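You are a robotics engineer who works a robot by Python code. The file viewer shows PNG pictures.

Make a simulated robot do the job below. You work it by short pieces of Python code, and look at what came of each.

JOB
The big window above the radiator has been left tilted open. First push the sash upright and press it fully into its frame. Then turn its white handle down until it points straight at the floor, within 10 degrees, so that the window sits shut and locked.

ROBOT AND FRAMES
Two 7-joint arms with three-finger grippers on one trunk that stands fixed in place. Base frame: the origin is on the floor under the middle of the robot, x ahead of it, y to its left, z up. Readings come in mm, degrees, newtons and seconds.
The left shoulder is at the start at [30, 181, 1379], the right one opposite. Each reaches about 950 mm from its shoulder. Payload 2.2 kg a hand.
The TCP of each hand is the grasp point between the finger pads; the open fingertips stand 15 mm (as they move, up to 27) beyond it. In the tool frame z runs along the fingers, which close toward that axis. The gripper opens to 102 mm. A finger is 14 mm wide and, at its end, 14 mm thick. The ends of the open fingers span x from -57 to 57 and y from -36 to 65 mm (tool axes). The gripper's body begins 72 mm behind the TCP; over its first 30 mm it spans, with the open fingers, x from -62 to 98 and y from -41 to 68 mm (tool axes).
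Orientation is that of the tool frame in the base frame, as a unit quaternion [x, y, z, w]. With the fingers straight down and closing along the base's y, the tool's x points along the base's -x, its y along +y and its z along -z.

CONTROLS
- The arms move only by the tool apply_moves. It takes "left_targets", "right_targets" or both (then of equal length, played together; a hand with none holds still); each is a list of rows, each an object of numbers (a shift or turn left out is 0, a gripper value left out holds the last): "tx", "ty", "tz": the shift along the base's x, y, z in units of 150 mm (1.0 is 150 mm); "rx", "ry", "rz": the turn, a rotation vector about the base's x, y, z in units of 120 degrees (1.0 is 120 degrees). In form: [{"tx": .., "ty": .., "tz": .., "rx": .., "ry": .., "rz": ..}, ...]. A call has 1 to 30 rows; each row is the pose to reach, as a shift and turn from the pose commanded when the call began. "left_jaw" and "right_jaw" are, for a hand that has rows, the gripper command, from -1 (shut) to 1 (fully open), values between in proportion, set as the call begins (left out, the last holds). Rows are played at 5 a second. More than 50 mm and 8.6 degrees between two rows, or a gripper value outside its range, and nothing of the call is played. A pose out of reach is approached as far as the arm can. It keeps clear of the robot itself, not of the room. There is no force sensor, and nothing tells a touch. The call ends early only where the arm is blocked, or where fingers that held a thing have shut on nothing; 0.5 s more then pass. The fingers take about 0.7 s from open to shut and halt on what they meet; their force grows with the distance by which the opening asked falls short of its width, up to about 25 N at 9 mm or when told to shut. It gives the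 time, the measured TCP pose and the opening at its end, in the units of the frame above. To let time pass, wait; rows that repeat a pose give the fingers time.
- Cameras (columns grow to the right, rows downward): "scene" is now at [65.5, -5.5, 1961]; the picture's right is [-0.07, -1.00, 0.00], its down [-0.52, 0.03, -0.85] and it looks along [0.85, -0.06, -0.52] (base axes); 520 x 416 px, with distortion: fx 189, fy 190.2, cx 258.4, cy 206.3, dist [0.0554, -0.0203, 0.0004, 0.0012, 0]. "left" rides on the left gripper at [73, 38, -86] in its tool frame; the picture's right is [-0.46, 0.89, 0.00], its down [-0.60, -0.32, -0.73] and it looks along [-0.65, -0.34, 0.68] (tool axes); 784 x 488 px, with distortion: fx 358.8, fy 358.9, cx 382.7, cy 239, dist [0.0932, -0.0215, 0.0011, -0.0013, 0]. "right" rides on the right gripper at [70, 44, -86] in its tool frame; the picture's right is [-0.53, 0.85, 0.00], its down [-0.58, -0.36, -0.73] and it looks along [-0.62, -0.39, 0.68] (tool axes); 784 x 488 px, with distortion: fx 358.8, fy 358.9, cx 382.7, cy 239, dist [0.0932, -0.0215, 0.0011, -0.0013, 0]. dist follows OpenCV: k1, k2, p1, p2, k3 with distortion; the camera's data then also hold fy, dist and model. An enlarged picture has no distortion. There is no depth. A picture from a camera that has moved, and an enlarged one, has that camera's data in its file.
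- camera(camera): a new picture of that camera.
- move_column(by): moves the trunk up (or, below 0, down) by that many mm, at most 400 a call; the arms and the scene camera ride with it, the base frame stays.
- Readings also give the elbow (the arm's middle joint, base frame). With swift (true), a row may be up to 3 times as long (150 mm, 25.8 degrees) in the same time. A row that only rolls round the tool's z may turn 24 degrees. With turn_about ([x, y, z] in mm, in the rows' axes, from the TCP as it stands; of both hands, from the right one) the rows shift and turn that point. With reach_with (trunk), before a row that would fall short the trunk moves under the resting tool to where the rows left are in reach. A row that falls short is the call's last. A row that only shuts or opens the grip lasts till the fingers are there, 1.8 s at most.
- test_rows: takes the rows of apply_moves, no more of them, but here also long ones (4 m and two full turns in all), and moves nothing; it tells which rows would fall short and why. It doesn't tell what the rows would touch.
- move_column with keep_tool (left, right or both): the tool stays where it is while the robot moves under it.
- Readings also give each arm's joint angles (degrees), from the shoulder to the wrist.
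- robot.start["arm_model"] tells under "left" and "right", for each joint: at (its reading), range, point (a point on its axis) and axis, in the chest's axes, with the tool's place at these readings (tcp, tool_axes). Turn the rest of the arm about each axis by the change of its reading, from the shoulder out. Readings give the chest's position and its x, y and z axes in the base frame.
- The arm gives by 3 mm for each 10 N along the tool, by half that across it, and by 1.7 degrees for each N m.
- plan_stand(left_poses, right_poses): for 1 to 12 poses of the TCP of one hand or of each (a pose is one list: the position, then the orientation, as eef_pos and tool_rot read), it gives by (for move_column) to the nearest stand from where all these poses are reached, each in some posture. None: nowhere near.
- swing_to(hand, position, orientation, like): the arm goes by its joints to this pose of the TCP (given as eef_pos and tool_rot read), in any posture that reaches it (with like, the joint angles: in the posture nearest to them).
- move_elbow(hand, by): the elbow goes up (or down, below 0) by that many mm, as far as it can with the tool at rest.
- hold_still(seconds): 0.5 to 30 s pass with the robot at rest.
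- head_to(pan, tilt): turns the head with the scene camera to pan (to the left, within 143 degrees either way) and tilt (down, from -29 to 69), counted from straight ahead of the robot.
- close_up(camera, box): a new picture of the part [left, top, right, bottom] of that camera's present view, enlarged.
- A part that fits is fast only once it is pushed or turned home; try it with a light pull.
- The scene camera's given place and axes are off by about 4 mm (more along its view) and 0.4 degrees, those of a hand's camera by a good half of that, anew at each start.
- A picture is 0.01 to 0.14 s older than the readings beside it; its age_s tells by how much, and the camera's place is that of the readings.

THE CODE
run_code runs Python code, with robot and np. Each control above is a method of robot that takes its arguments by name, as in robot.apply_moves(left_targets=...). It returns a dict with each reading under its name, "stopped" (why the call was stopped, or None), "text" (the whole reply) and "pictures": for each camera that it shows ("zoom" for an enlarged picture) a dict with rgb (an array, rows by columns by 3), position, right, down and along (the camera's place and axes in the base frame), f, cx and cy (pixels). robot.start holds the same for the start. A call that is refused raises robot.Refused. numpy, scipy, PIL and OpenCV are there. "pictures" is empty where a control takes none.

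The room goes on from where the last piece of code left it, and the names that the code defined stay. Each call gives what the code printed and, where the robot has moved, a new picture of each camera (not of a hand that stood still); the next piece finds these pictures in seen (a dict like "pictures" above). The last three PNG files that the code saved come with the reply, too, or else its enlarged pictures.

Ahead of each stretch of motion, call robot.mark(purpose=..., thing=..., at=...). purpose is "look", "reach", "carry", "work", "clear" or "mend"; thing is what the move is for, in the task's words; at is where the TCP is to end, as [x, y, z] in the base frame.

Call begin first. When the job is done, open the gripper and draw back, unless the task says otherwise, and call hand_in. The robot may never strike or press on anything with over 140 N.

Request:
begin()

```text
The code runs in /workdir/runs/start0.
t: 0.0
left_eef_pos: [429.7, 181.1, 1331.2]
left_tool_rot: [0.001, 1.0, 0.001, 0.0]
left_opening: 100.0
left_joint angles: [-9.1, -0.1, 20.9, 105.8, -23.4, 58.8, 22.2]
left_elbow: [128.7, 286.4, 1711.9]
right_eef_pos: [417.9, -81.5, 1246.1]
right_tool_rot: [0.001, 1.0, 0.0, -0.001]
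right_opening: 99.4
right_joint angles: [-18.2, 1.2, 40.2, 99.3, -25.7, 48.6, 36.9]
right_elbow: [178.6, -240.3, 1679.7]
trunk travel left (down, up): [-463.0, 77.0]
chest position: [4.0, 0.4, 1377.0]
chest axes: [[1.0, 0.0, -0.0024], [0.0, 1.0, -0.0003], [0.0024, 0.0003, 1.0]]
head pan, tilt: [-3.8, 31.4]
at 0 s; pictures: scene, right, left
```

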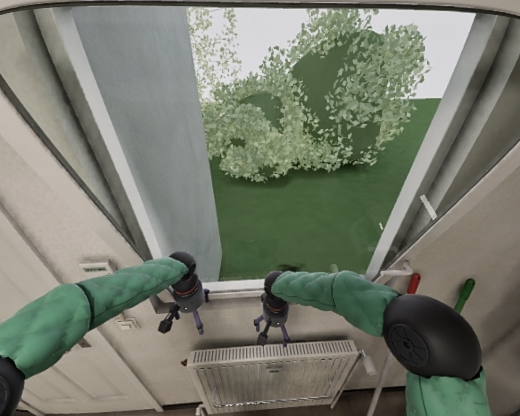

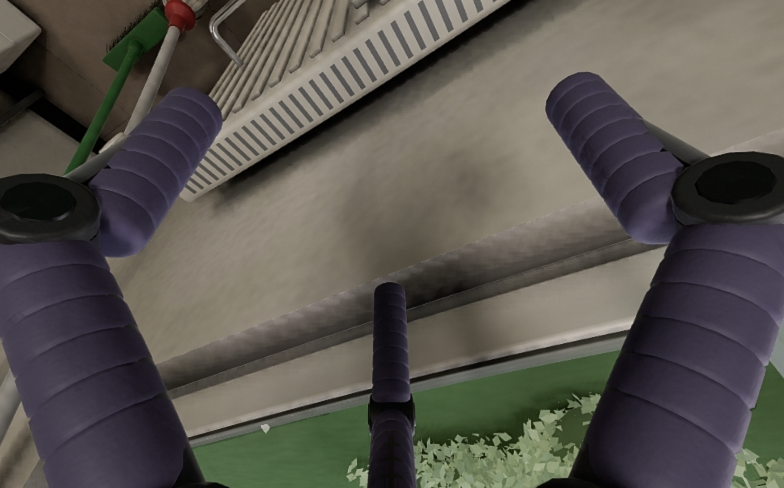

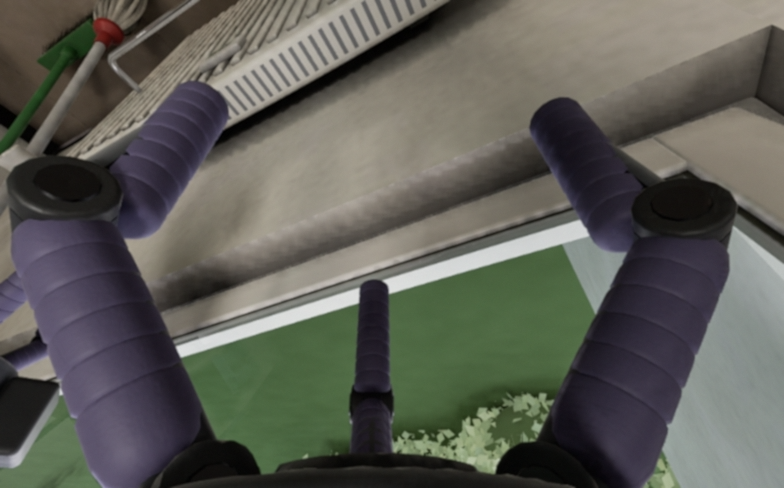

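```python
import json
print({k:v for k,v in robot.start.items() if k not in('pictures','text')})
for k,p in robot.start['pictures'].items(): print(k,{a:b for a,b in p.items() if a!='rgb'})
r=robot.close_up(camera='scene',box=[370,160,470,260])
print(r['text'])
r=robot.close_up(camera='scene',box=[300,0,520,300])
r=robot.close_up(camera='scene',box=[0,0,260,330])
```

```text
{'stopped': None, 't': 0.0, 'left_eef_pos': [429.7, 181.1, 1331.2], 'left_tool_rot': [0.001, 1.0, 0.001, 0.0], 'left_opening': 100.0, 'left_joint angles': [-9.1, -0.1, 20.9, 105.8, -23.4, 58.8, 22.2], 'left_elbow': [128.7, 286.4, 1711.9], 'right_eef_pos': [417.9, -81.5, 1246.1], 'right_tool_rot': [0.001, 1.0, 0.0, -0.001], 'right_opening': 99.4, 'right_joint angles': [-18.2, 1.2, 40.2, 99.3, -25.7, 48.6, 36.9], 'right_elbow': [178.6, -240.3, 1679.7], 'trunk travel left (down, up)': [-463.0, 77.0], 'chest position': [4.0, 0.4, 1377.0], 'chest axes': [[1.0, 0.0, -0.0024], [0.0, 1.0, -0.0003], [0.0024, 0.0003, 1.0]], 'head pan, tilt': [-3.8, 31.4], 'arm_model': {'left': {'at': [-9.06, -0.09, 20.86, 105.83, -23.36, 58.8, 22.22], 'range': [[-129.0, 129.0], [-84.0, 118.0], [-26.0, 95.0], [2.0, 147.0], [-164.0, 164.0], [-115.0, 115.0], [-172.0, 172.0]], 'point': [[27.1, 123.4, -155.9], [26.7, 180.8, 1.5], [26.0, 245.0, 177.3], [126.3, 285.3, 334.8], [236.4, 256.6, 307.8], [423.0, 180.7, 186.8], [423.3, 180.8, 116.8]], 'axis': [[-0.0023, 0.3426, 0.9395], [0.1583, 0.9278, -0.338], [0.1583, 0.9278, -0.338], [0.1583, 0.9278, -0.338], [-0.794, 0.3231, 0.515], [0.378, 0.9258, 0.0021], [-0.0041, -0.0005, 1.0]], 'slides': [False, False, False, False, False, False, False], 'tcp': [423.9, 180.8, -41.7], 'tool_axes': [[-1.0, -0.0001, -0.0041], [-0.0001, 1.0, 0.0005], [0.0041, 0.0005, -1.0]]}, 'right': {'at': [-18.19,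 1.25, 40.24, 99.3, -25.75, 48.61, 36.93], 'range': [[-129.0, 129.0], [-84.0, 118.0], [-26.0, 95.0], [2.0, 147.0], [-164.0, 164.0], [-115.0, 115.0], [-172.0, 172.0]], 'point': [[27.1, -124.2, -156.0], [26.7, -181.7, 1.4], [30.1, -244.7, 177.6], [174.7, -239.5, 302.3], [269.2, -189.2, 255.3], [410.8, -83.1, 100.5], [411.0, -83.1, 30.5]], 'axis': [[0.0023, 0.3432, -0.9393], [-0.3129, 0.8923, 0.3253], [-0.3129, 0.8923, 0.3253], [-0.3129, 0.8923, 0.3253], [0.6022, 0.4513, -0.6586], [-0.6009, 0.7993, -0.0018], [0.0038, 0.0006, -1.0]], 'slides': [False, False, False, False, False, False, False], 'tcp': [411.6, -83.0, -128.0], 'tool_axes': [[-1.0, -0.0001, -0.0038], [-0.0001, 1.0, 0.0006], [0.0038, 0.0006, -1.0]]}}}
scene {'position': array([  65.5,   -5.5, 1961. ]), 'right': array([-6.640e-02, -9.978e-01,  5.000e-04]), 'down': array([-0.5216,  0.0343, -0.8525]), 'along': array([ 0.8506, -0.0569, -0.5227]), 'f': 189.0, 'cx': 258.4, 'cy': 206.3, 'fy': 190.2, 'dist': array([ 0.0554, -0.0203,  0.0004,  0.0012,  0.    ]), 'model': 'radial', 'age_s': 0.077}
right {'position': array([ 347.8,  -37.2, 1330.4]), 'right': array([ 5.350e-01,  8.449e-01, -5.000e-04]), 'down': array([ 0.5771, -0.3651,  0.7306]), 'along': array([ 0.6171, -0.3911, -0.6829]), 'f': 358.8, 'cx': 382.7, 'cy': 239.0, 'fy': 358.9, 'dist': array([ 0.0932, -0.0215,  0.0011, -0.0013,  0.    ]), 'model': 'radial', 'age_s': 0.086}
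left {'position': array([ 358.6,  221. , 1417.3]), 'right': array([4.638e-01, 8.859e-01, 2.000e-04]), 'down': array([ 0.6041, -0.3165,  0.7314]), 'along': array([ 0.648 , -0.3391, -0.682 ]), 'f': 358.8, 'cx': 382.7, 'cy': 239.0, 'fy': 358.9, 'dist': array([ 0.0932, -0.0215,  0.0011, -0.0013,  0.    ]), 'model': 'radial', 'age_s': 0.075}
4.28 times; it has an f, cx and cy of its own
at 0 s; pictures: 002_zoom.png, 003_zoom.png, 004_zoom.png
```

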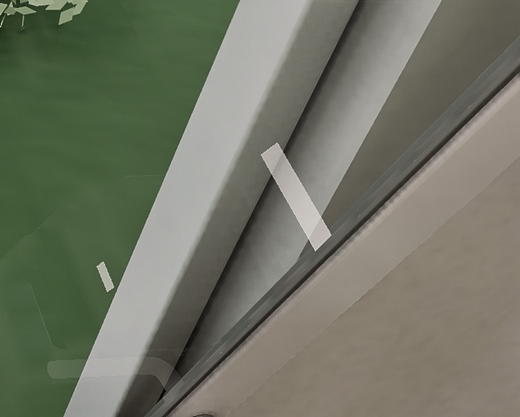

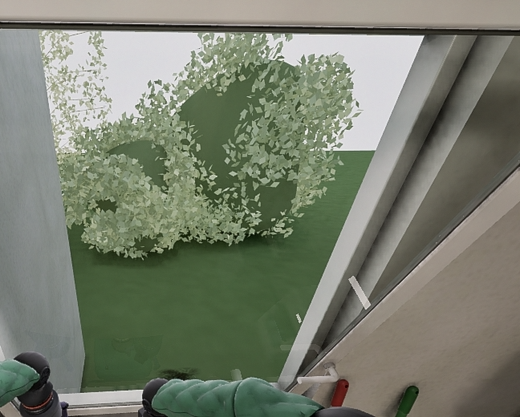

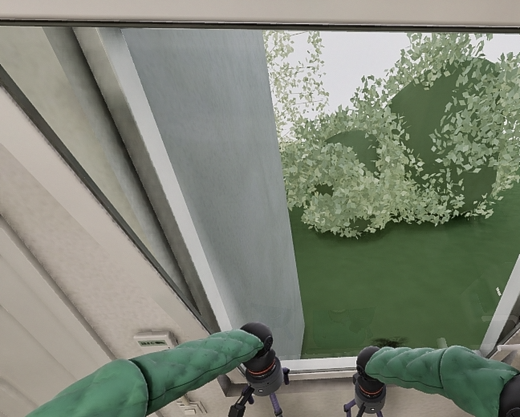

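```python
from PIL import Image
import cv2
def save(p,name,s=1):
    im=Image.fromarray(p['rgb'])
    if s!=1: im=im.resize((int(im.width*s),int(im.height*s)),Image.LANCZOS)
    im.save(name)
s0=robot.camera(camera='scene')['pictures']['scene']
save(s0,'a.png',2.5)
z1=robot.close_up(camera='scene',box=[355,235,435,305])['pictures']['zoom']
save(z1,'b.png',2)
print({a:b for a,b in z1.items() if a!='rgb'})
```

```text
{'position': array([  65.5,   -5.5, 1961. ]), 'right': array([-6.640e-02, -9.978e-01,  5.000e-04]), 'down': array([-0.5216,  0.0343, -0.8525]), 'along': array([ 0.8506, -0.0569, -0.5227]), 'f': 1155.8, 'cx': -549.6, 'cy': -168.3, 'age_s': 0.077}
at 0 s; pictures: a.png, b.png
```

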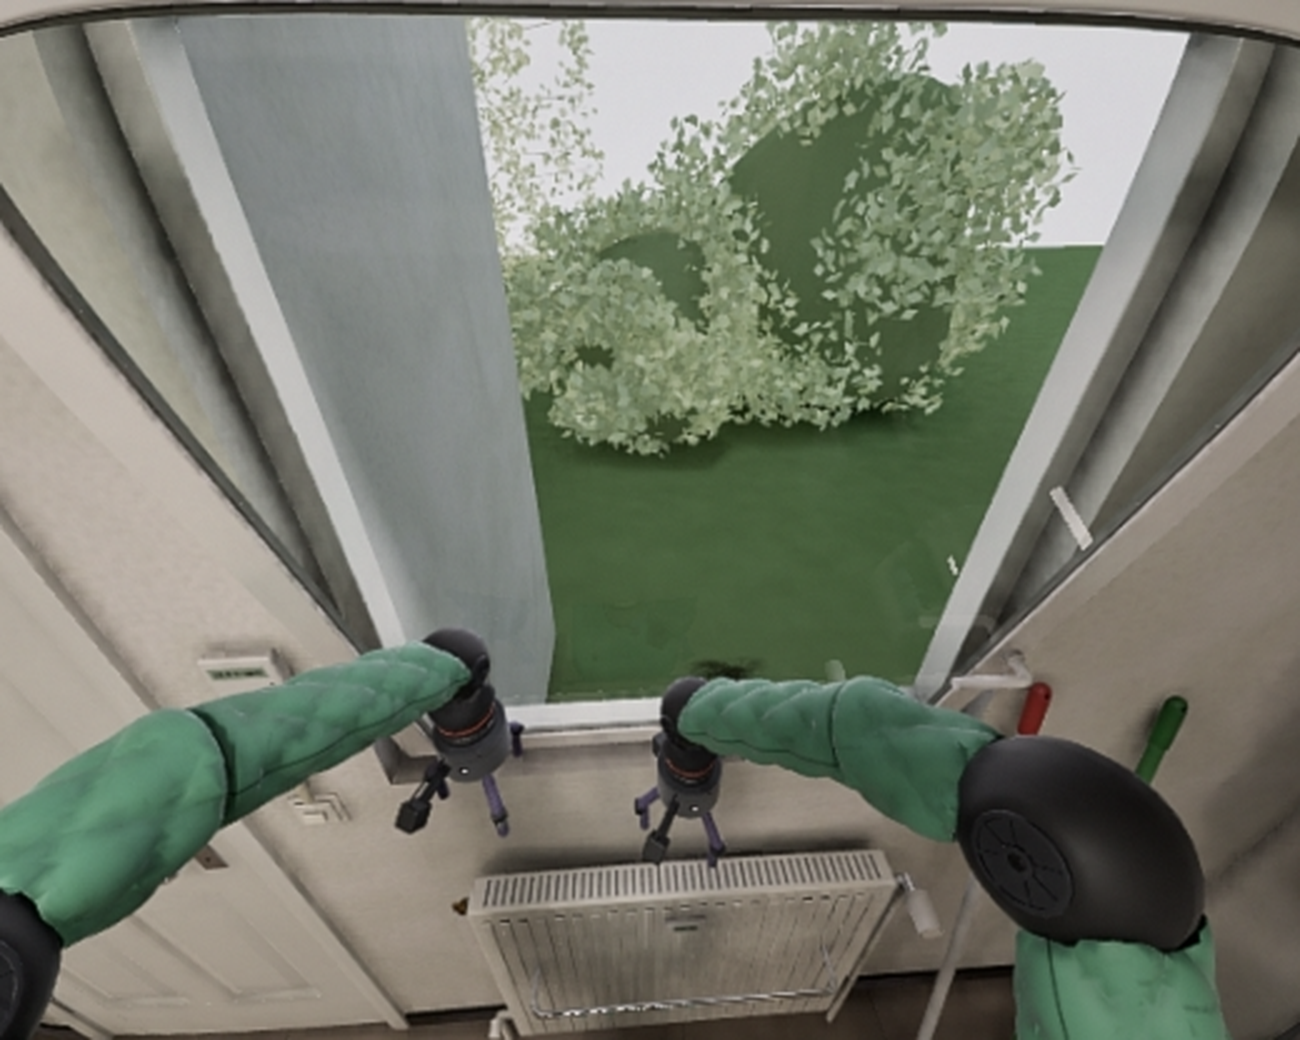

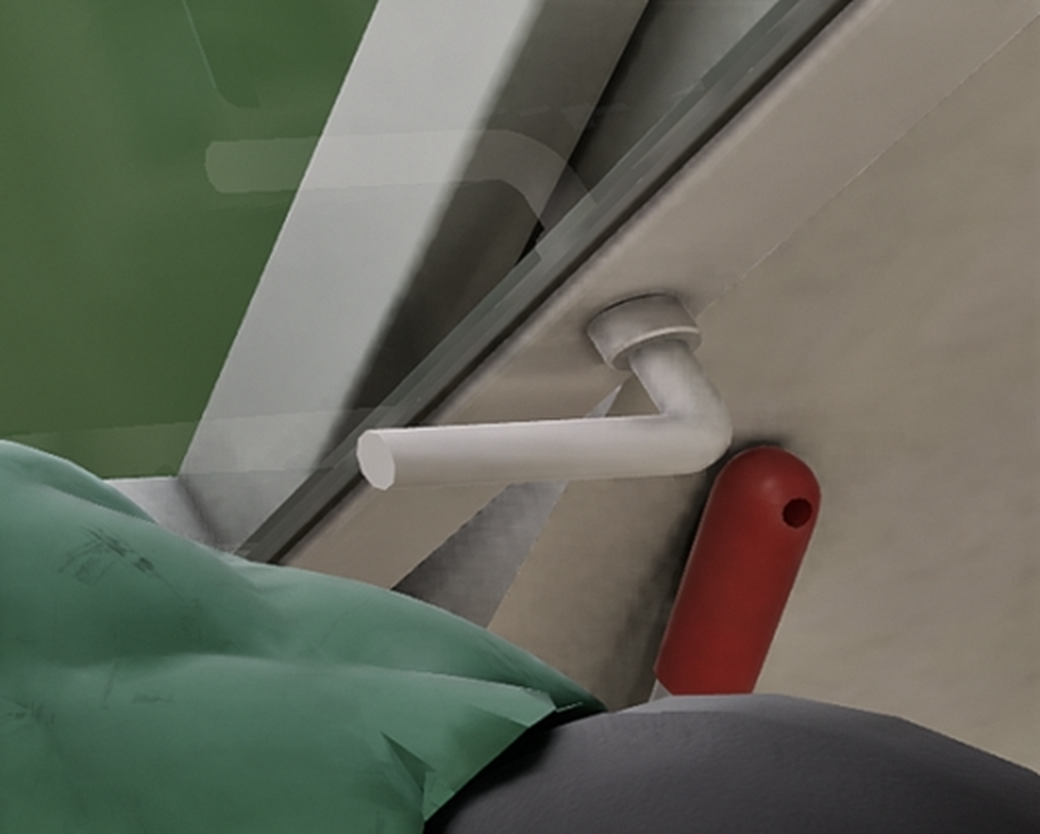

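```python
def ray(p,u,v):
    if 'dist' in p and p.get('dist') is not None:
        K=np.array([[p['f'],0,p['cx']],[0,p.get('fy',p['f']),p['cy']],[0,0,1]])
        x,y=cv2.undistortPointsIter(np.array([[[u,v]]],float),K,np.array(p['dist'],float),None,None,(3,100,1e-9))[0,0]
    else:
        x=(u-p['cx'])/p['f'];y=(v-p['cy'])/p.get('fy',p['f'])
    d=np.array(p['along'])+x*np.array(p['right'])+y*np.array(p['down'])
    return np.array(p['position'],float),d/np.linalg.norm(d)
def proj(p,P):
    d=np.array(P,float)-p['position']
    c=np.array([d@p['right'],d@p['down'],d@p['along']])
    x,y=c[0]/c[2],c[1]/c[2]
    if p.get('dist') is not None:
        k1,k2,p1,p2,k3=p['dist'];r2=x*x+y*y;k=1+k1*r2+k2*r2*r2+k3*r2**3
        x,y=x*k+2*p1*x*y+p2*(r2+2*x*x),y*k+p1*(r2+2*y*y)+2*p2*x*y
    return np.array([p['cx']+p['f']*x,p['cy']+p.get('fy',p['f'])*y])
def tri(*rays):
    A=np.zeros((3,3));b=np.zeros(3)
    for o,d in rays:
        M=np.eye(3)-np.outer(d,d);A+=M;b+=M@o
    P=np.linalg.solve(A,b)
    return P,[float(np.linalg.norm(np.cross(P-o,d))) for o,d in rays]
def hit(r,n,c):
    o,d=r;n=np.array(n,float);return o+d*(c-o@n)/(d@n)
np.set_printoptions(precision=3,suppress=True)
def zoom(cam,box,name=None,s=2):
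    z=robot.close_up(camera=cam,box=box)['pictures']['zoom']
    if name: save(z,name,s)
    return z
zA=zoom('scene',[135,265,225,337],'a.png')
zB=zoom('left',[560,0,784,240],'b.png',1.5)
zC=zoom('scene',[160,320,400,416],'c.png')
print(zA['rgb'].shape,zB['rgb'].shape,zC['rgb'].shape)
```

```text
(417, 520, 3) (488, 784, 3) (417, 520, 3)
at 0 s; pictures: a.png, b.png, c.png
```

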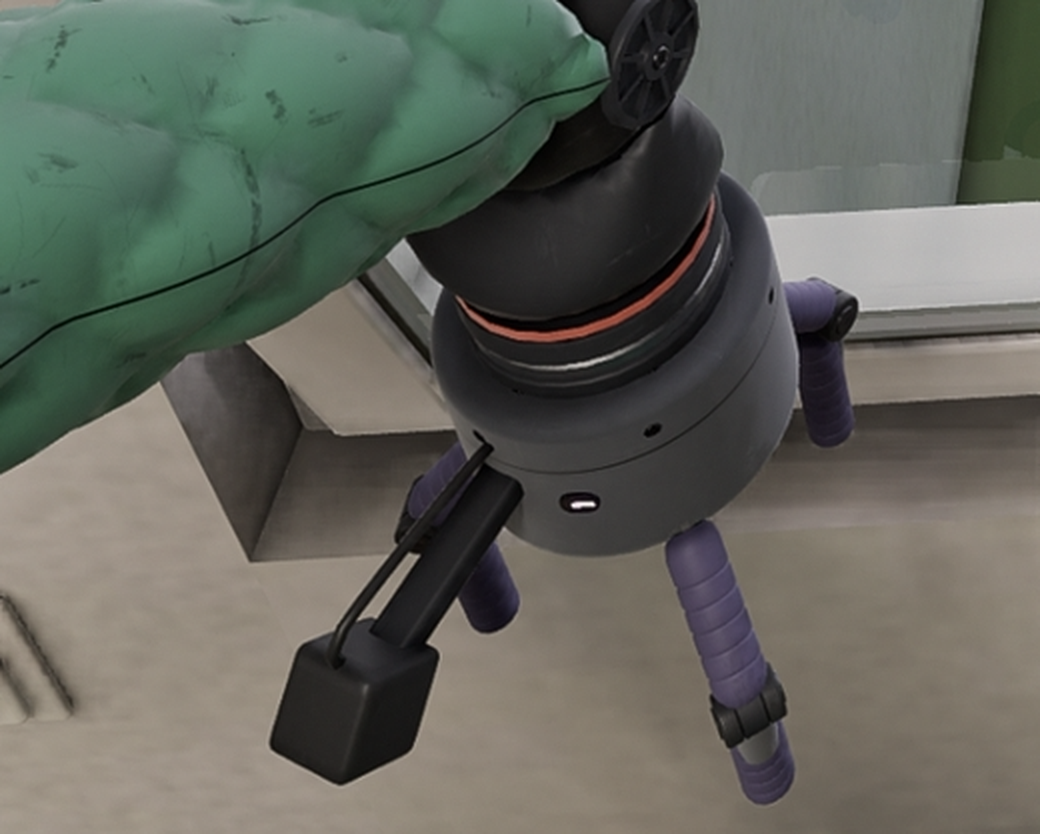

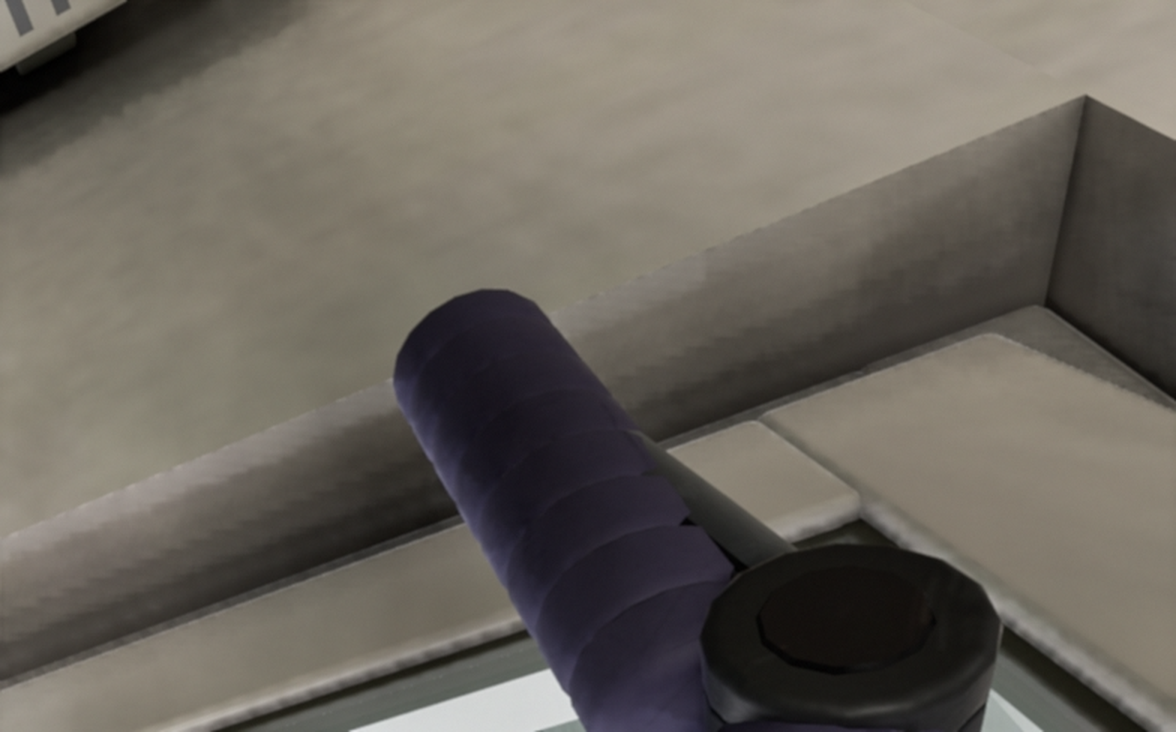

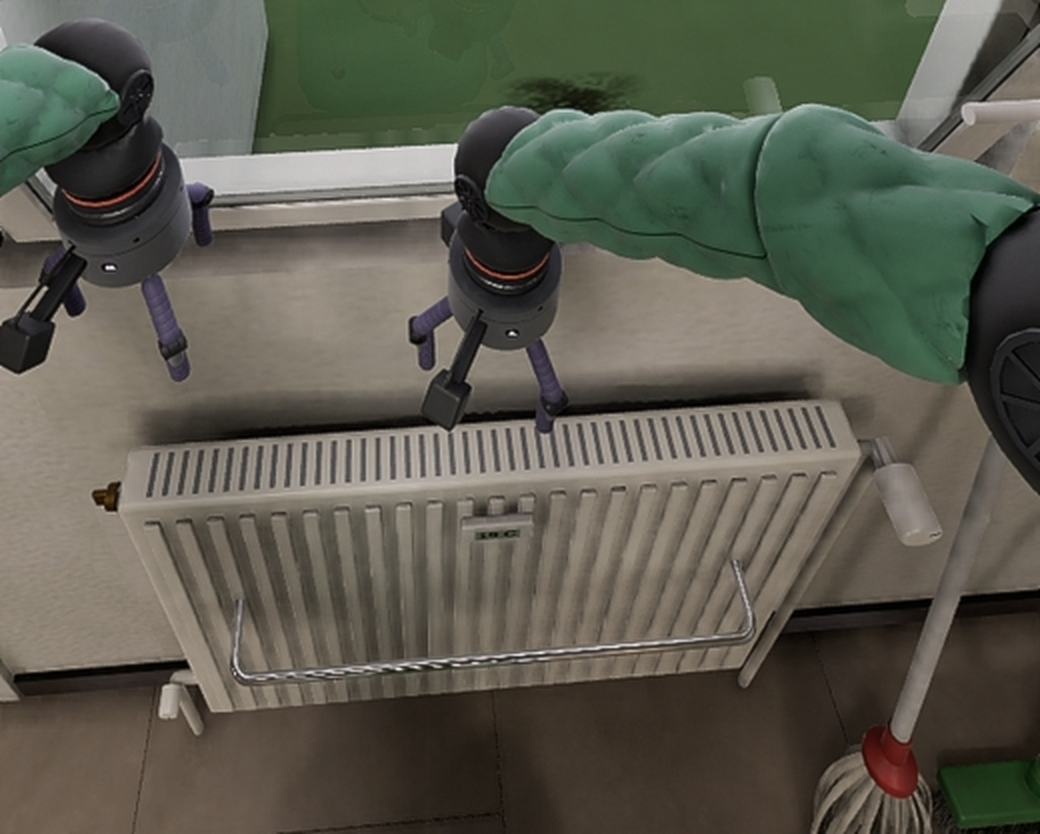

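```python
def R(z,u,v,s=2): return ray(z,(u+.5)/s-.5,(v+.5)/s-.5)
print('reveal front',tri(R(zA,250,561),R(zB,1086,95,1.5)))
print('reveal back',tri(R(zA,302,429),R(zB,1044,305,1.5)))
print('sash corner',tri(R(zA,337,435),R(zB,992,333,1.5)))
for uv in [(18,697),(165,685),(790,630),(1035,612)]:
    print(hit(R(zC,*uv),[0,0,1],0))
zD=zoom('scene',[360,110,520,290],'a.png')
zE=zoom('scene',[0,60,190,320],'b.png')
zF=zoom('right',[130,190,660,488],'c.png',1.5)
```

```text
reveal front (array([ 539.348,  385.544, 1169.326]), [2.935154603299458, 2.9351546032994333])
reveal back (array([ 599.374,  392.723, 1156.296]), [2.8679297415770773, 2.8679297415769915])
sash corner (array([ 581.945,  368.69 , 1177.854]), [3.104373240081532, 3.1043732400813595])
[545.359 644.352   0.   ]
[543.724 404.634   0.   ]
[ 541.461 -665.534    0.   ]
[  535.954 -1106.651     0.   ]
at 0 s; pictures: a.png, b.png, c.png
```

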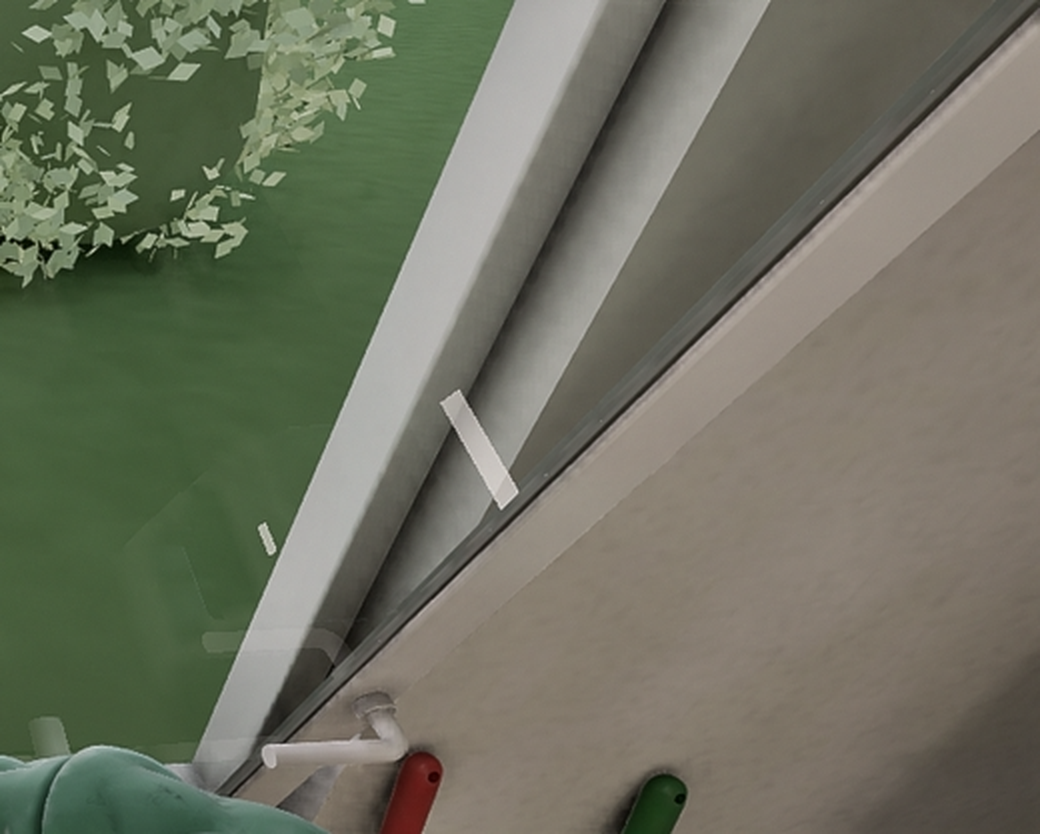

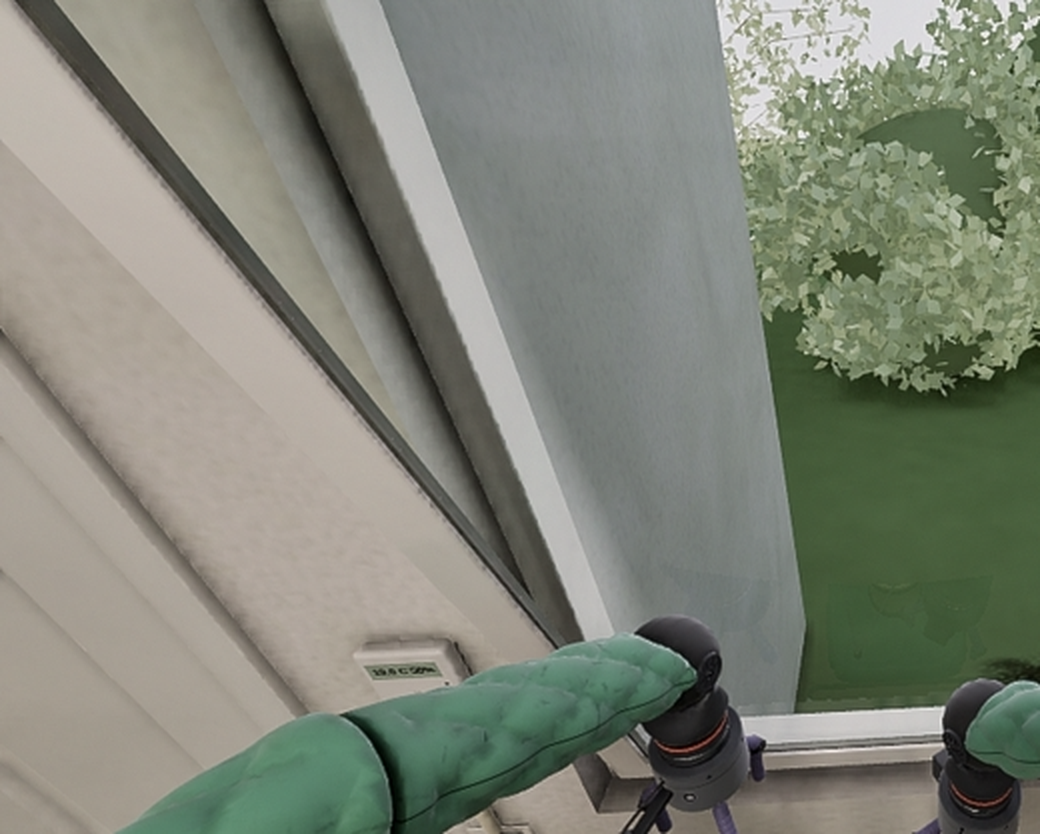

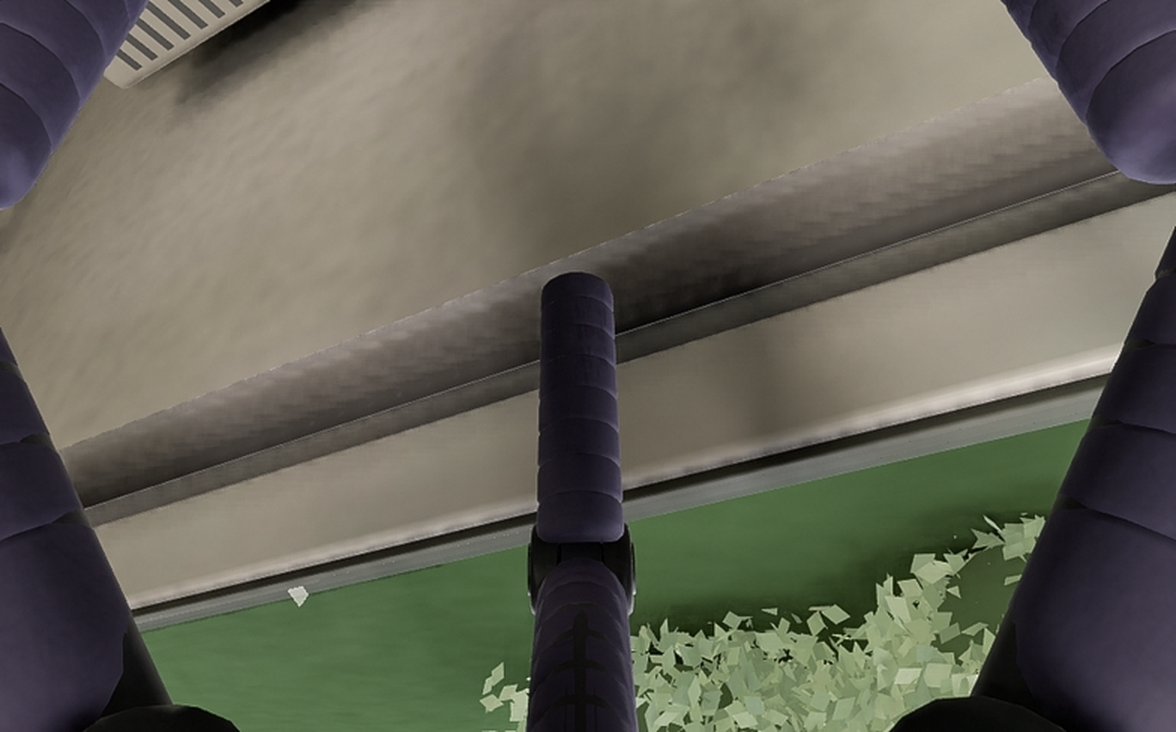

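```python
def pl(z,a,b,s=2):
    n=np.cross(R(z,*a,s)[1],R(z,*b,s)[1]);return n/np.linalg.norm(n)
N=np.array([pl(zD,(1040,13),(235,795)),pl(zD,(1040,133),(400,697)),pl(zE,(20,0),(555,648)),pl(zE,(0,143),(470,640))])
d=np.linalg.svd(N)[2][-1];d*=np.sign(d[2]);print(d,N@d,np.degrees(np.arctan2(-d[0],d[2])))
N2=np.array([pl(zD,(513,0),(193,765)),pl(zE,(381,0),(612,632))])
d2=np.cross(*N2);d2/=np.linalg.norm(d2);print(d2)
n=np.array([d[2],0,-d[0]]);n/=np.linalg.norm(n);c=n@np.array([585,369,1175])
for nm,r in dict(ri1=R(zD,1040,13),ri2=R(zD,235,795),ro1=R(zD,1040,133),ro2=R(zD,400,697),li1=R(zE,20,0),li2=R(zE,555,648),lo1=R(zE,0,143),lo2=R(zE,470,640),top=ray(s0,260,4),rose=R(z1,636,322)).items():
    print(nm,hit(r,n,c))
for off in (40,50,60):
    print(off,hit(R(z1,705,443),n,c-off),hit(R(z1,376,459),n,c-off))
# bottom rail lines
for a in [(100,525),(1170,195)]:
    print(hit(R(zF,*a,1.5),[0,0,1],1175))
for a in [(135,606),(1110,372)]:
    print(hit(R(zF,*a,1.5),n,c))
```

```text
[-0.236 -0.004  0.972] [-0.001  0.001 -0.009  0.009] 13.679234286886356
[0.008 0.004 1.   ]
ri1 [ 402.9   -531.26  1923.184]
ri2 [ 562.746 -529.305 1266.434]
ro1 [ 414.228 -587.605 1876.638]
ro2 [ 522.828 -584.634 1430.444]
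li1 [ 386.372  322.268 1991.09 ]
li2 [ 503.615  318.124 1509.38 ]
lo1 [ 398.361  378.174 1941.832]
lo2 [ 498.553  385.65  1530.178]
top [ 374.509  -27.589 2039.83 ]
rose [ 524.812 -565.96  1422.291]
40 [ 485.321 -560.714 1415.402] [ 484.937 -460.172 1416.98 ]
50 [ 470.267 -540.806 1434.965] [ 469.897 -443.869 1436.487]
60 [ 455.214 -520.898 1454.529] [ 454.857 -427.566 1455.994]
[ 583.432 -460.899 1175.   ]
[ 587.84   14.1  1175.  ]
[ 572.801 -392.194 1225.121]
[ 572.17   -20.998 1227.716]
at 0 s; pictures: none, as the robot has not moved
```

```python
from scipy.spatial.transform import Rotation as Rot
st=robot.start
cmd={h:(np.array(st[h+'_eef_pos']),Rot.from_quat(st[h+'_tool_rot'])) for h in('left','right')}
def rows(h,poses,base=None):
    p0,r0=base or cmd[h];out=[]
    for p,r in poses:
        t=(np.array(p)-p0)/150;v=np.degrees((r*r0.inv()).as_rotvec())/120
        out.append(dict(tx=float(t[0]),ty=float(t[1]),tz=float(t[2]),rx=float(v[0]),ry=float(v[1]),rz=float(v[2])))
    return out
def ease(n):
    t=np.arange(1,n+1)/n;return 0.5*t+0.5*(3*t*t-2*t**3)
def path(a,b,n,via=None):
    (p0,r0),(p1,r1)=a,b;p1=np.array(p1,float);v=(r1*r0.inv()).as_rotvec()
    c=(p0+p1)/2 if via is None else np.array(via,float)
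    return [((1-s)**2*p0+2*s*(1-s)*c+s*s*p1,Rot.from_rotvec(v*s)*r0) for s in ease(n)]
Rfwd=Rot.from_matrix(np.array([[0,0,-1],[0,1,0],[1,0,0]]).T)
Rgr=Rot.from_rotvec([np.pi/2,0,0])*Rfwd
print(Rfwd.as_matrix(),Rgr.as_matrix())
PL=path(cmd['left'],([375,350,1750],Rfwd),20,via=[370,280,1500])
PR=path(cmd['right'],([410,-495,1432],Rgr),20,via=[385,-300,1320])
print(robot.test_rows(left_targets=rows('left',PL),right_targets=rows('right',PR))['text'])
print(robot.test_rows(left_targets=rows('left',PL+[([575,350,1775],Rfwd)]*3),right_targets=rows('right',PR+[([543,-500,1430],Rgr),([543,-520,1390],Rot.from_rotvec([np.pi/4,0,0])*Rfwd),([543,-565,1375],Rfwd)]))['text'])
print('mop',hit(R(z1,770,490),[1,0,0],528))
```

```text
[[ 0.  0.  1.]
 [ 0.  1.  0.]
 [-1.  0.  0.]] [[ 0.  0.  1.]
 [ 1.  0.  0.]
 [-0.  1.  0.]]
every row is in reach
every row is in reach
mop [ 528.    -650.379 1334.537]
at 0 s; pictures: scene
```

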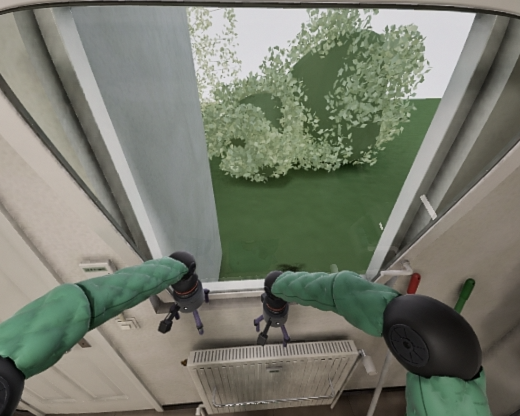

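```python
def go(L=None,Rr=None,**k):
    a={}
    if L:a['left_targets']=rows('left',L)
    if Rr:a['right_targets']=rows('right',Rr)
    r=robot.apply_moves(**a,**k)
    if L:cmd['left']=(np.array(L[-1][0],float),L[-1][1])
    if Rr:cmd['right']=(np.array(Rr[-1][0],float),Rr[-1][1])
    print(r['text']);print('stopped',r['stopped'])
    for h in('left','right'):
        print(h,'err',np.array(r[h+'_eef_pos'])-cmd[h][0],np.degrees((Rot.from_quat(r[h+'_tool_rot'])*cmd[h][1].inv()).as_rotvec()))
    return r
print([round(c-n@(p-228*r.apply([0,0,1]))) for p,r in PL],[round(c-n@p) for p,r in PL])
robot.mark(purpose='reach',thing='window sash',at=[375,350,1750])
r=go(PL,PR,left_jaw=-1,right_jaw=0.4)
```

```text
[71, 85, 100, 118, 136, 156, 175, 195, 213, 230, 245, 259, 269, 278, 284, 288, 290, 291, 291, 290] [115, 116, 117, 118, 118, 118, 117, 116, 114, 112, 108, 105, 100, 96, 91, 86, 81, 76, 72, 68]
t: 5.7
left_eef_pos: [373.7, 350.1, 1751.1]
left_tool_rot: [0.001, 0.708, -0.001, 0.706]
left_opening: 0.0
left_joint angles: [15.7, -47.6, 13.7, 112.0, 53.5, 19.9, -71.9]
left_elbow: [-173.0, 231.4, 1680.4]
right_eef_pos: [409.5, -495.9, 1432.7]
right_tool_rot: [0.499, 0.501, 0.5, 0.5]
right_opening: 68.9
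right_joint angles: [61.6, -34.5, 57.2, 99.5, 106.1, 66.4, -55.9]
right_elbow: [32.1, -288.1, 1672.1]
left joints allow a turn about the tool's z of: [110.0, -250.0]
right joints allow a turn about the tool's z of: [240.0, -120.0]
trunk travel left (down, up): [-463.0, 77.0]
chest position: [0.7, -1.7, 1376.8]
chest axes: [[1.0, 0.0, -0.0006], [0.0, 1.0, 0.0003], [0.0006, -0.0003, 1.0]]
head pan, tilt: [-3.8, 31.4]
stopped None
left err [-1.3  0.1  1.1] [ 0.     0.162 -0.162]
right err [-0.5 -0.9  0.7] [-0.115  0.     0.115]
at 6 s; pictures: scene, right, left
```

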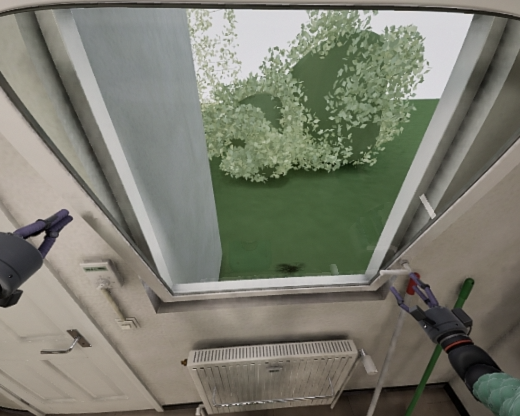

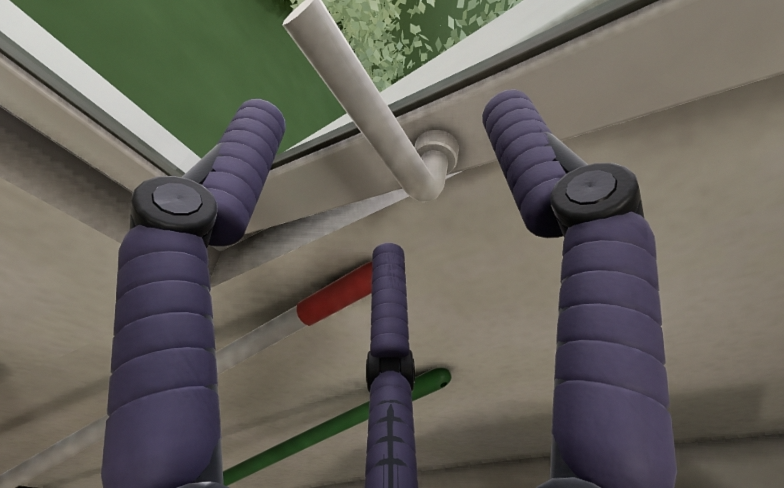

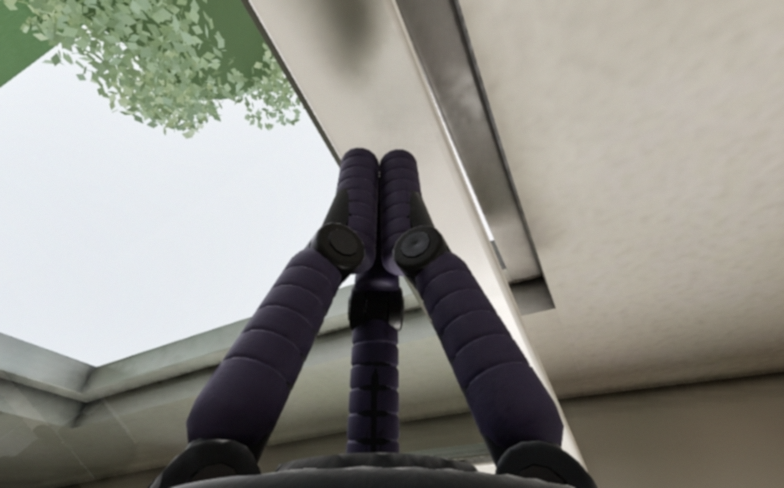

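```python
L1=seen['left'];R1=seen['right'];S1=seen['scene']
zG=zoom('right',[250,0,570,220],'a.png',1.5)
zH=zoom('left',[200,0,600,320],'b.png',1.5)
zI=zoom('scene',[350,240,440,312],'c.png',2)
```

```text
at 6 s; pictures: a.png, b.png, c.png
```

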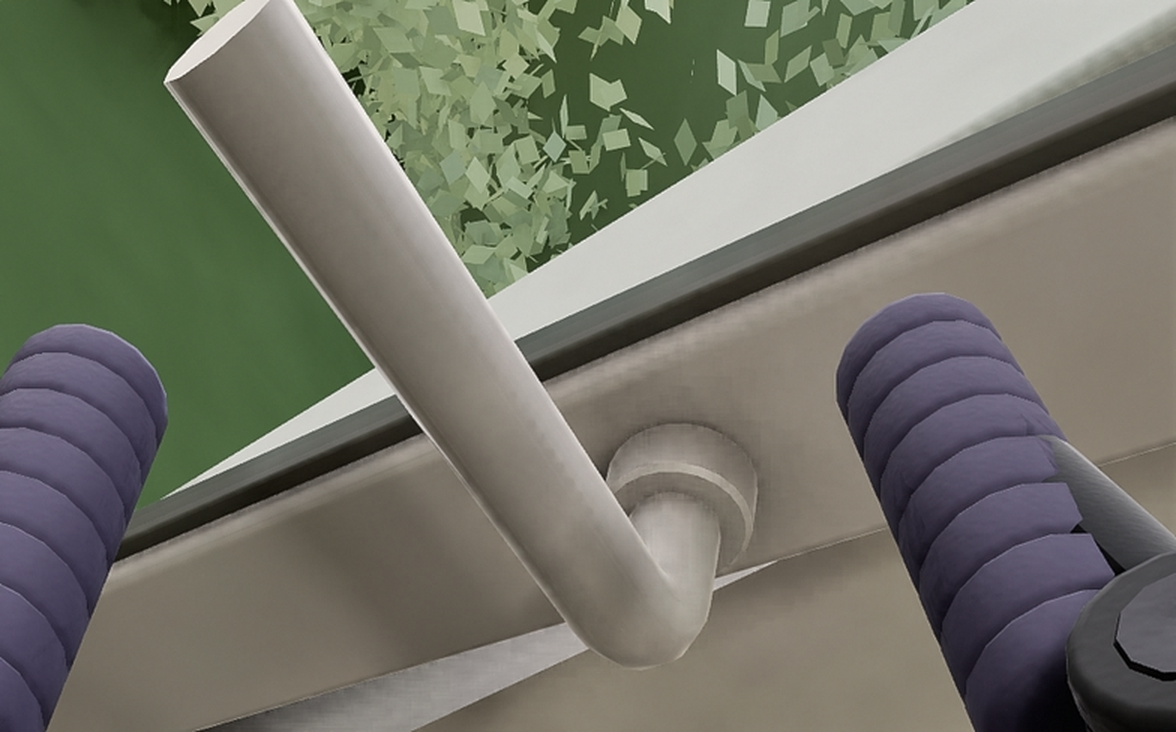

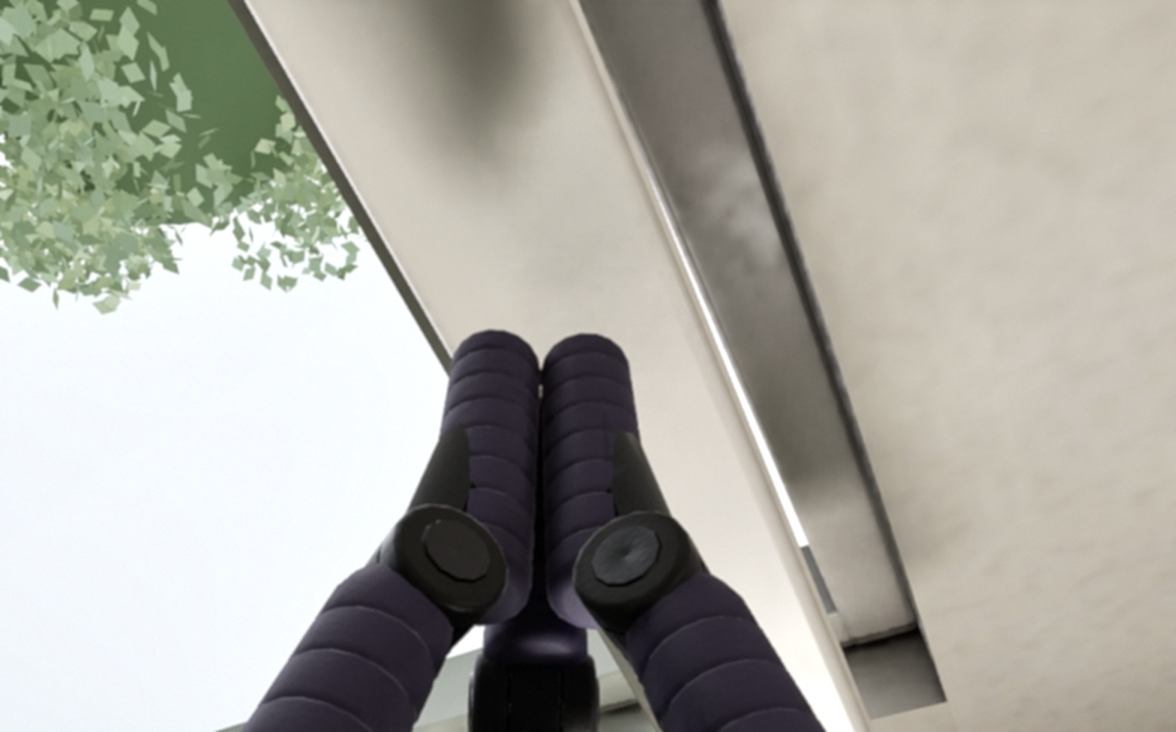

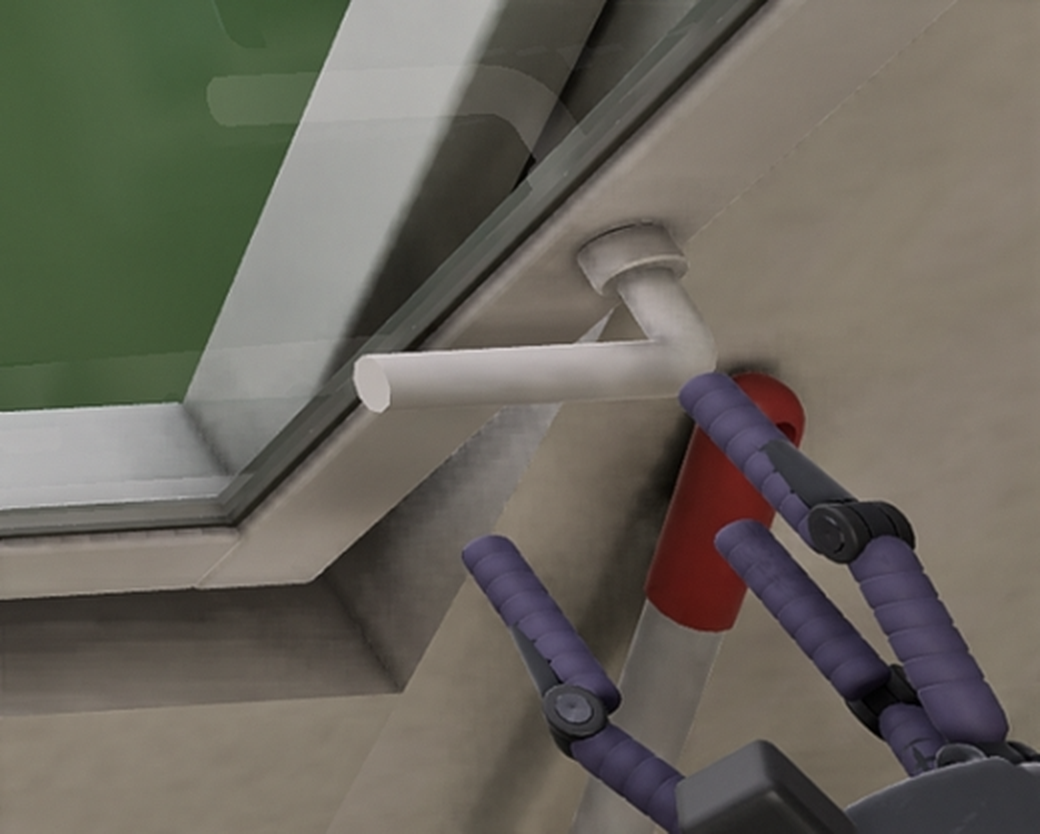

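```python
print('tip',tri(R(zI,372,383),R(zG,222,32,1.5)))
print('rose front',tri(R(zI,644,279),R(zG,680,527,1.5)))
print('rose base',tri(R(zI,624,251),R(zG,684,485,1.5)))
for a in [(245,0),(450,360),(578,0),(800,545)]:
    print(a,hit(R(zH,*a,1.5),n,c))
print('reveal L',hit(R(zH,720,0,1.5),[1,0,0],545),hit(R(zH,946,700,1.5),[1,0,0],545))
for a in [(120,565),(1170,118),(200,730),(1170,445)]:
    print(a,hit(R(zG,*a,1.5),n,c))
print('reveal R corner',hit(R(zI,402,692),[1,0,0],545),'sash corner',hit(R(zI,312,581),n,c))
# camera check on the fingertips
for z in (15,20,27): print(z,proj(zH,np.array(r['left_eef_pos'])+[z,0,0])*1.5,proj(S1,np.array(r['left_eef_pos'])+[z,0,0]))
# inner edge of left stile from two planes
def line2(za,a1,a2,sa,zb,b1,b2,sb,z):
    n1=pl(za,a1,a2,sa);n2=pl(zb,b1,b2,sb)
    return np.linalg.solve(np.array([n1,n2,[0,0,1]]),[n1@za['position'],n2@zb['position'],z])
for z in(1700,1750,1800): print(line2(zE,(20,0),(555,648),2,zH,(245,0),(450,360),1.5,z),line2(zE,(0,143),(470,640),2,zH,(575,0),(797,545),1.5,z))
```

```text
tip (array([ 473.07 , -446.241, 1431.263]), [1.52896401636225, 1.5289640163619214])
rose front (array([ 500.302, -546.831, 1438.198]), [0.4523601927271982, 0.45236019272725125])
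rose base (array([ 508.988, -545.527, 1440.824]), [0.7051454451932544, 0.7051454451933964])
(245, 0) [ 459.041  321.096 1692.519]
(450, 360) [ 441.858  320.076 1763.12 ]
(578, 0) [ 452.8    373.355 1718.161]
(800, 545) [ 424.267  373.013 1835.392]
reveal L [ 545.     397.706 1757.143] [ 545.     396.013 2135.336]
(120, 565) [ 550.52  -522.543 1316.666]
(1170, 118) [ 500.716 -523.163 1521.291]
(200, 730) [ 556.413 -574.246 1292.454]
(1170, 445) [ 502.931 -576.453 1512.193]
reveal R corner [ 545.    -598.442 1158.583] sash corner [ 586.35  -584.05  1169.455]
15 [544.553 427.578] [ 57.95  217.965]
20 [544.805 407.081] [ 60.122 216.453]
27 [545.136 380.117] [ 63.083 214.395]
[ 458.102  320.644 1700.   ] [ 449.609  373.677 1700.   ]
[ 445.102  320.246 1750.   ] [ 437.984  373.404 1750.   ]
[ 432.103  319.847 1800.   ] [ 426.359  373.132 1800.   ]
at 6 s; pictures: none, as the robot has not moved
```

```python
H=np.array([600,347,1170.]);P0=np.array([440,347,1750.])
def arc(a): return H+Rot.from_rotvec([0,np.radians(a),0]).apply(P0-H)-[27,0,0]
PL=[(np.array([388,348.5,1750.]),Rfwd),(np.array([401,347,1750.]),Rfwd),(np.array([410,347,1750.]),Rfwd)]+[(arc(a),Rfwd) for a in (0.5,1.4,2.5,3.8,5.1,6.4,7.7,9,10.1,11.1,11.9,12.5)]
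print(PL[-1][0])
robot.mark(purpose='work',thing='window sash',at=[float(x) for x in PL[-1][0]])
r=go(PL)
```

```text
[ 542.328  347.    1770.882]
t: 9.1
left_eef_pos: [535.5, 349.4, 1772.3]
left_tool_rot: [0.002, 0.708, -0.001, 0.707]
left_opening: 0.0
left_joint angles: [4.5, -22.5, 13.7, 94.2, 44.9, 6.8, -64.8]
left_elbow: [-32.4, 299.2, 1721.8]
right_eef_pos: [408.5, -495.8, 1434.3]
right_tool_rot: [0.499, 0.5, 0.5, 0.501]
right_opening: 68.9
right_joint angles: [61.6, -34.5, 57.2, 99.5, 106.1, 66.4, -55.9]
right_elbow: [32.1, -288.1, 1672.1]
left joints allow a turn about the tool's z of: [130.0, -250.0]
trunk travel left (down, up): [-463.0, 77.0]
chest position: [-1.4, -0.2, 1378.2]
chest axes: [[1.0, 0.0, 0.0007], [0.0, 1.0, -0.0002], [-0.0007, 0.0002, 1.0]]
head pan, tilt: [-3.8, 31.4]
stopped None
left err [-6.828  2.4    1.418] [ 0.081  0.081 -0.243]
right err [-1.5 -0.8  2.3] [-0.115 -0.115 -0.   ]
at 9 s; pictures: scene, left
```

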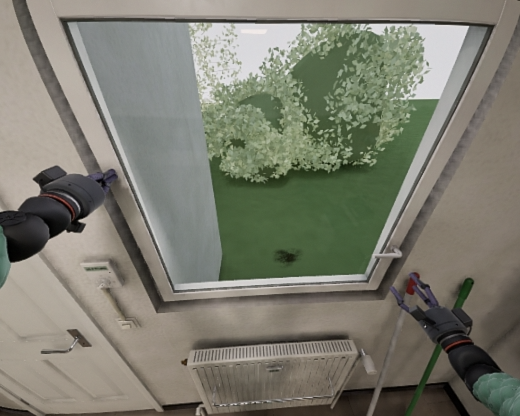

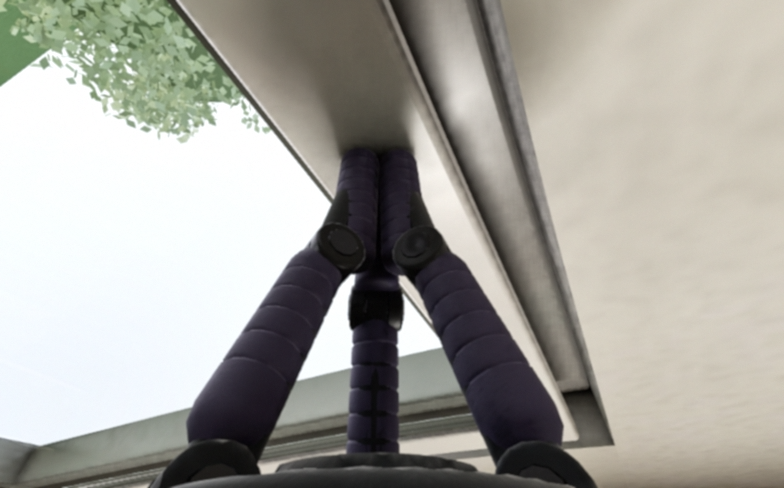

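```python
zJ=zoom('scene',[330,0,520,310],'a.png',2)
zK=zoom('scene',[0,0,200,320],'b.png',2)
R2=robot.camera(camera='right')['pictures']['right'];save(R2,'c.png',1.5)
```

```text
at 9 s; pictures: a.png, b.png, c.png
```

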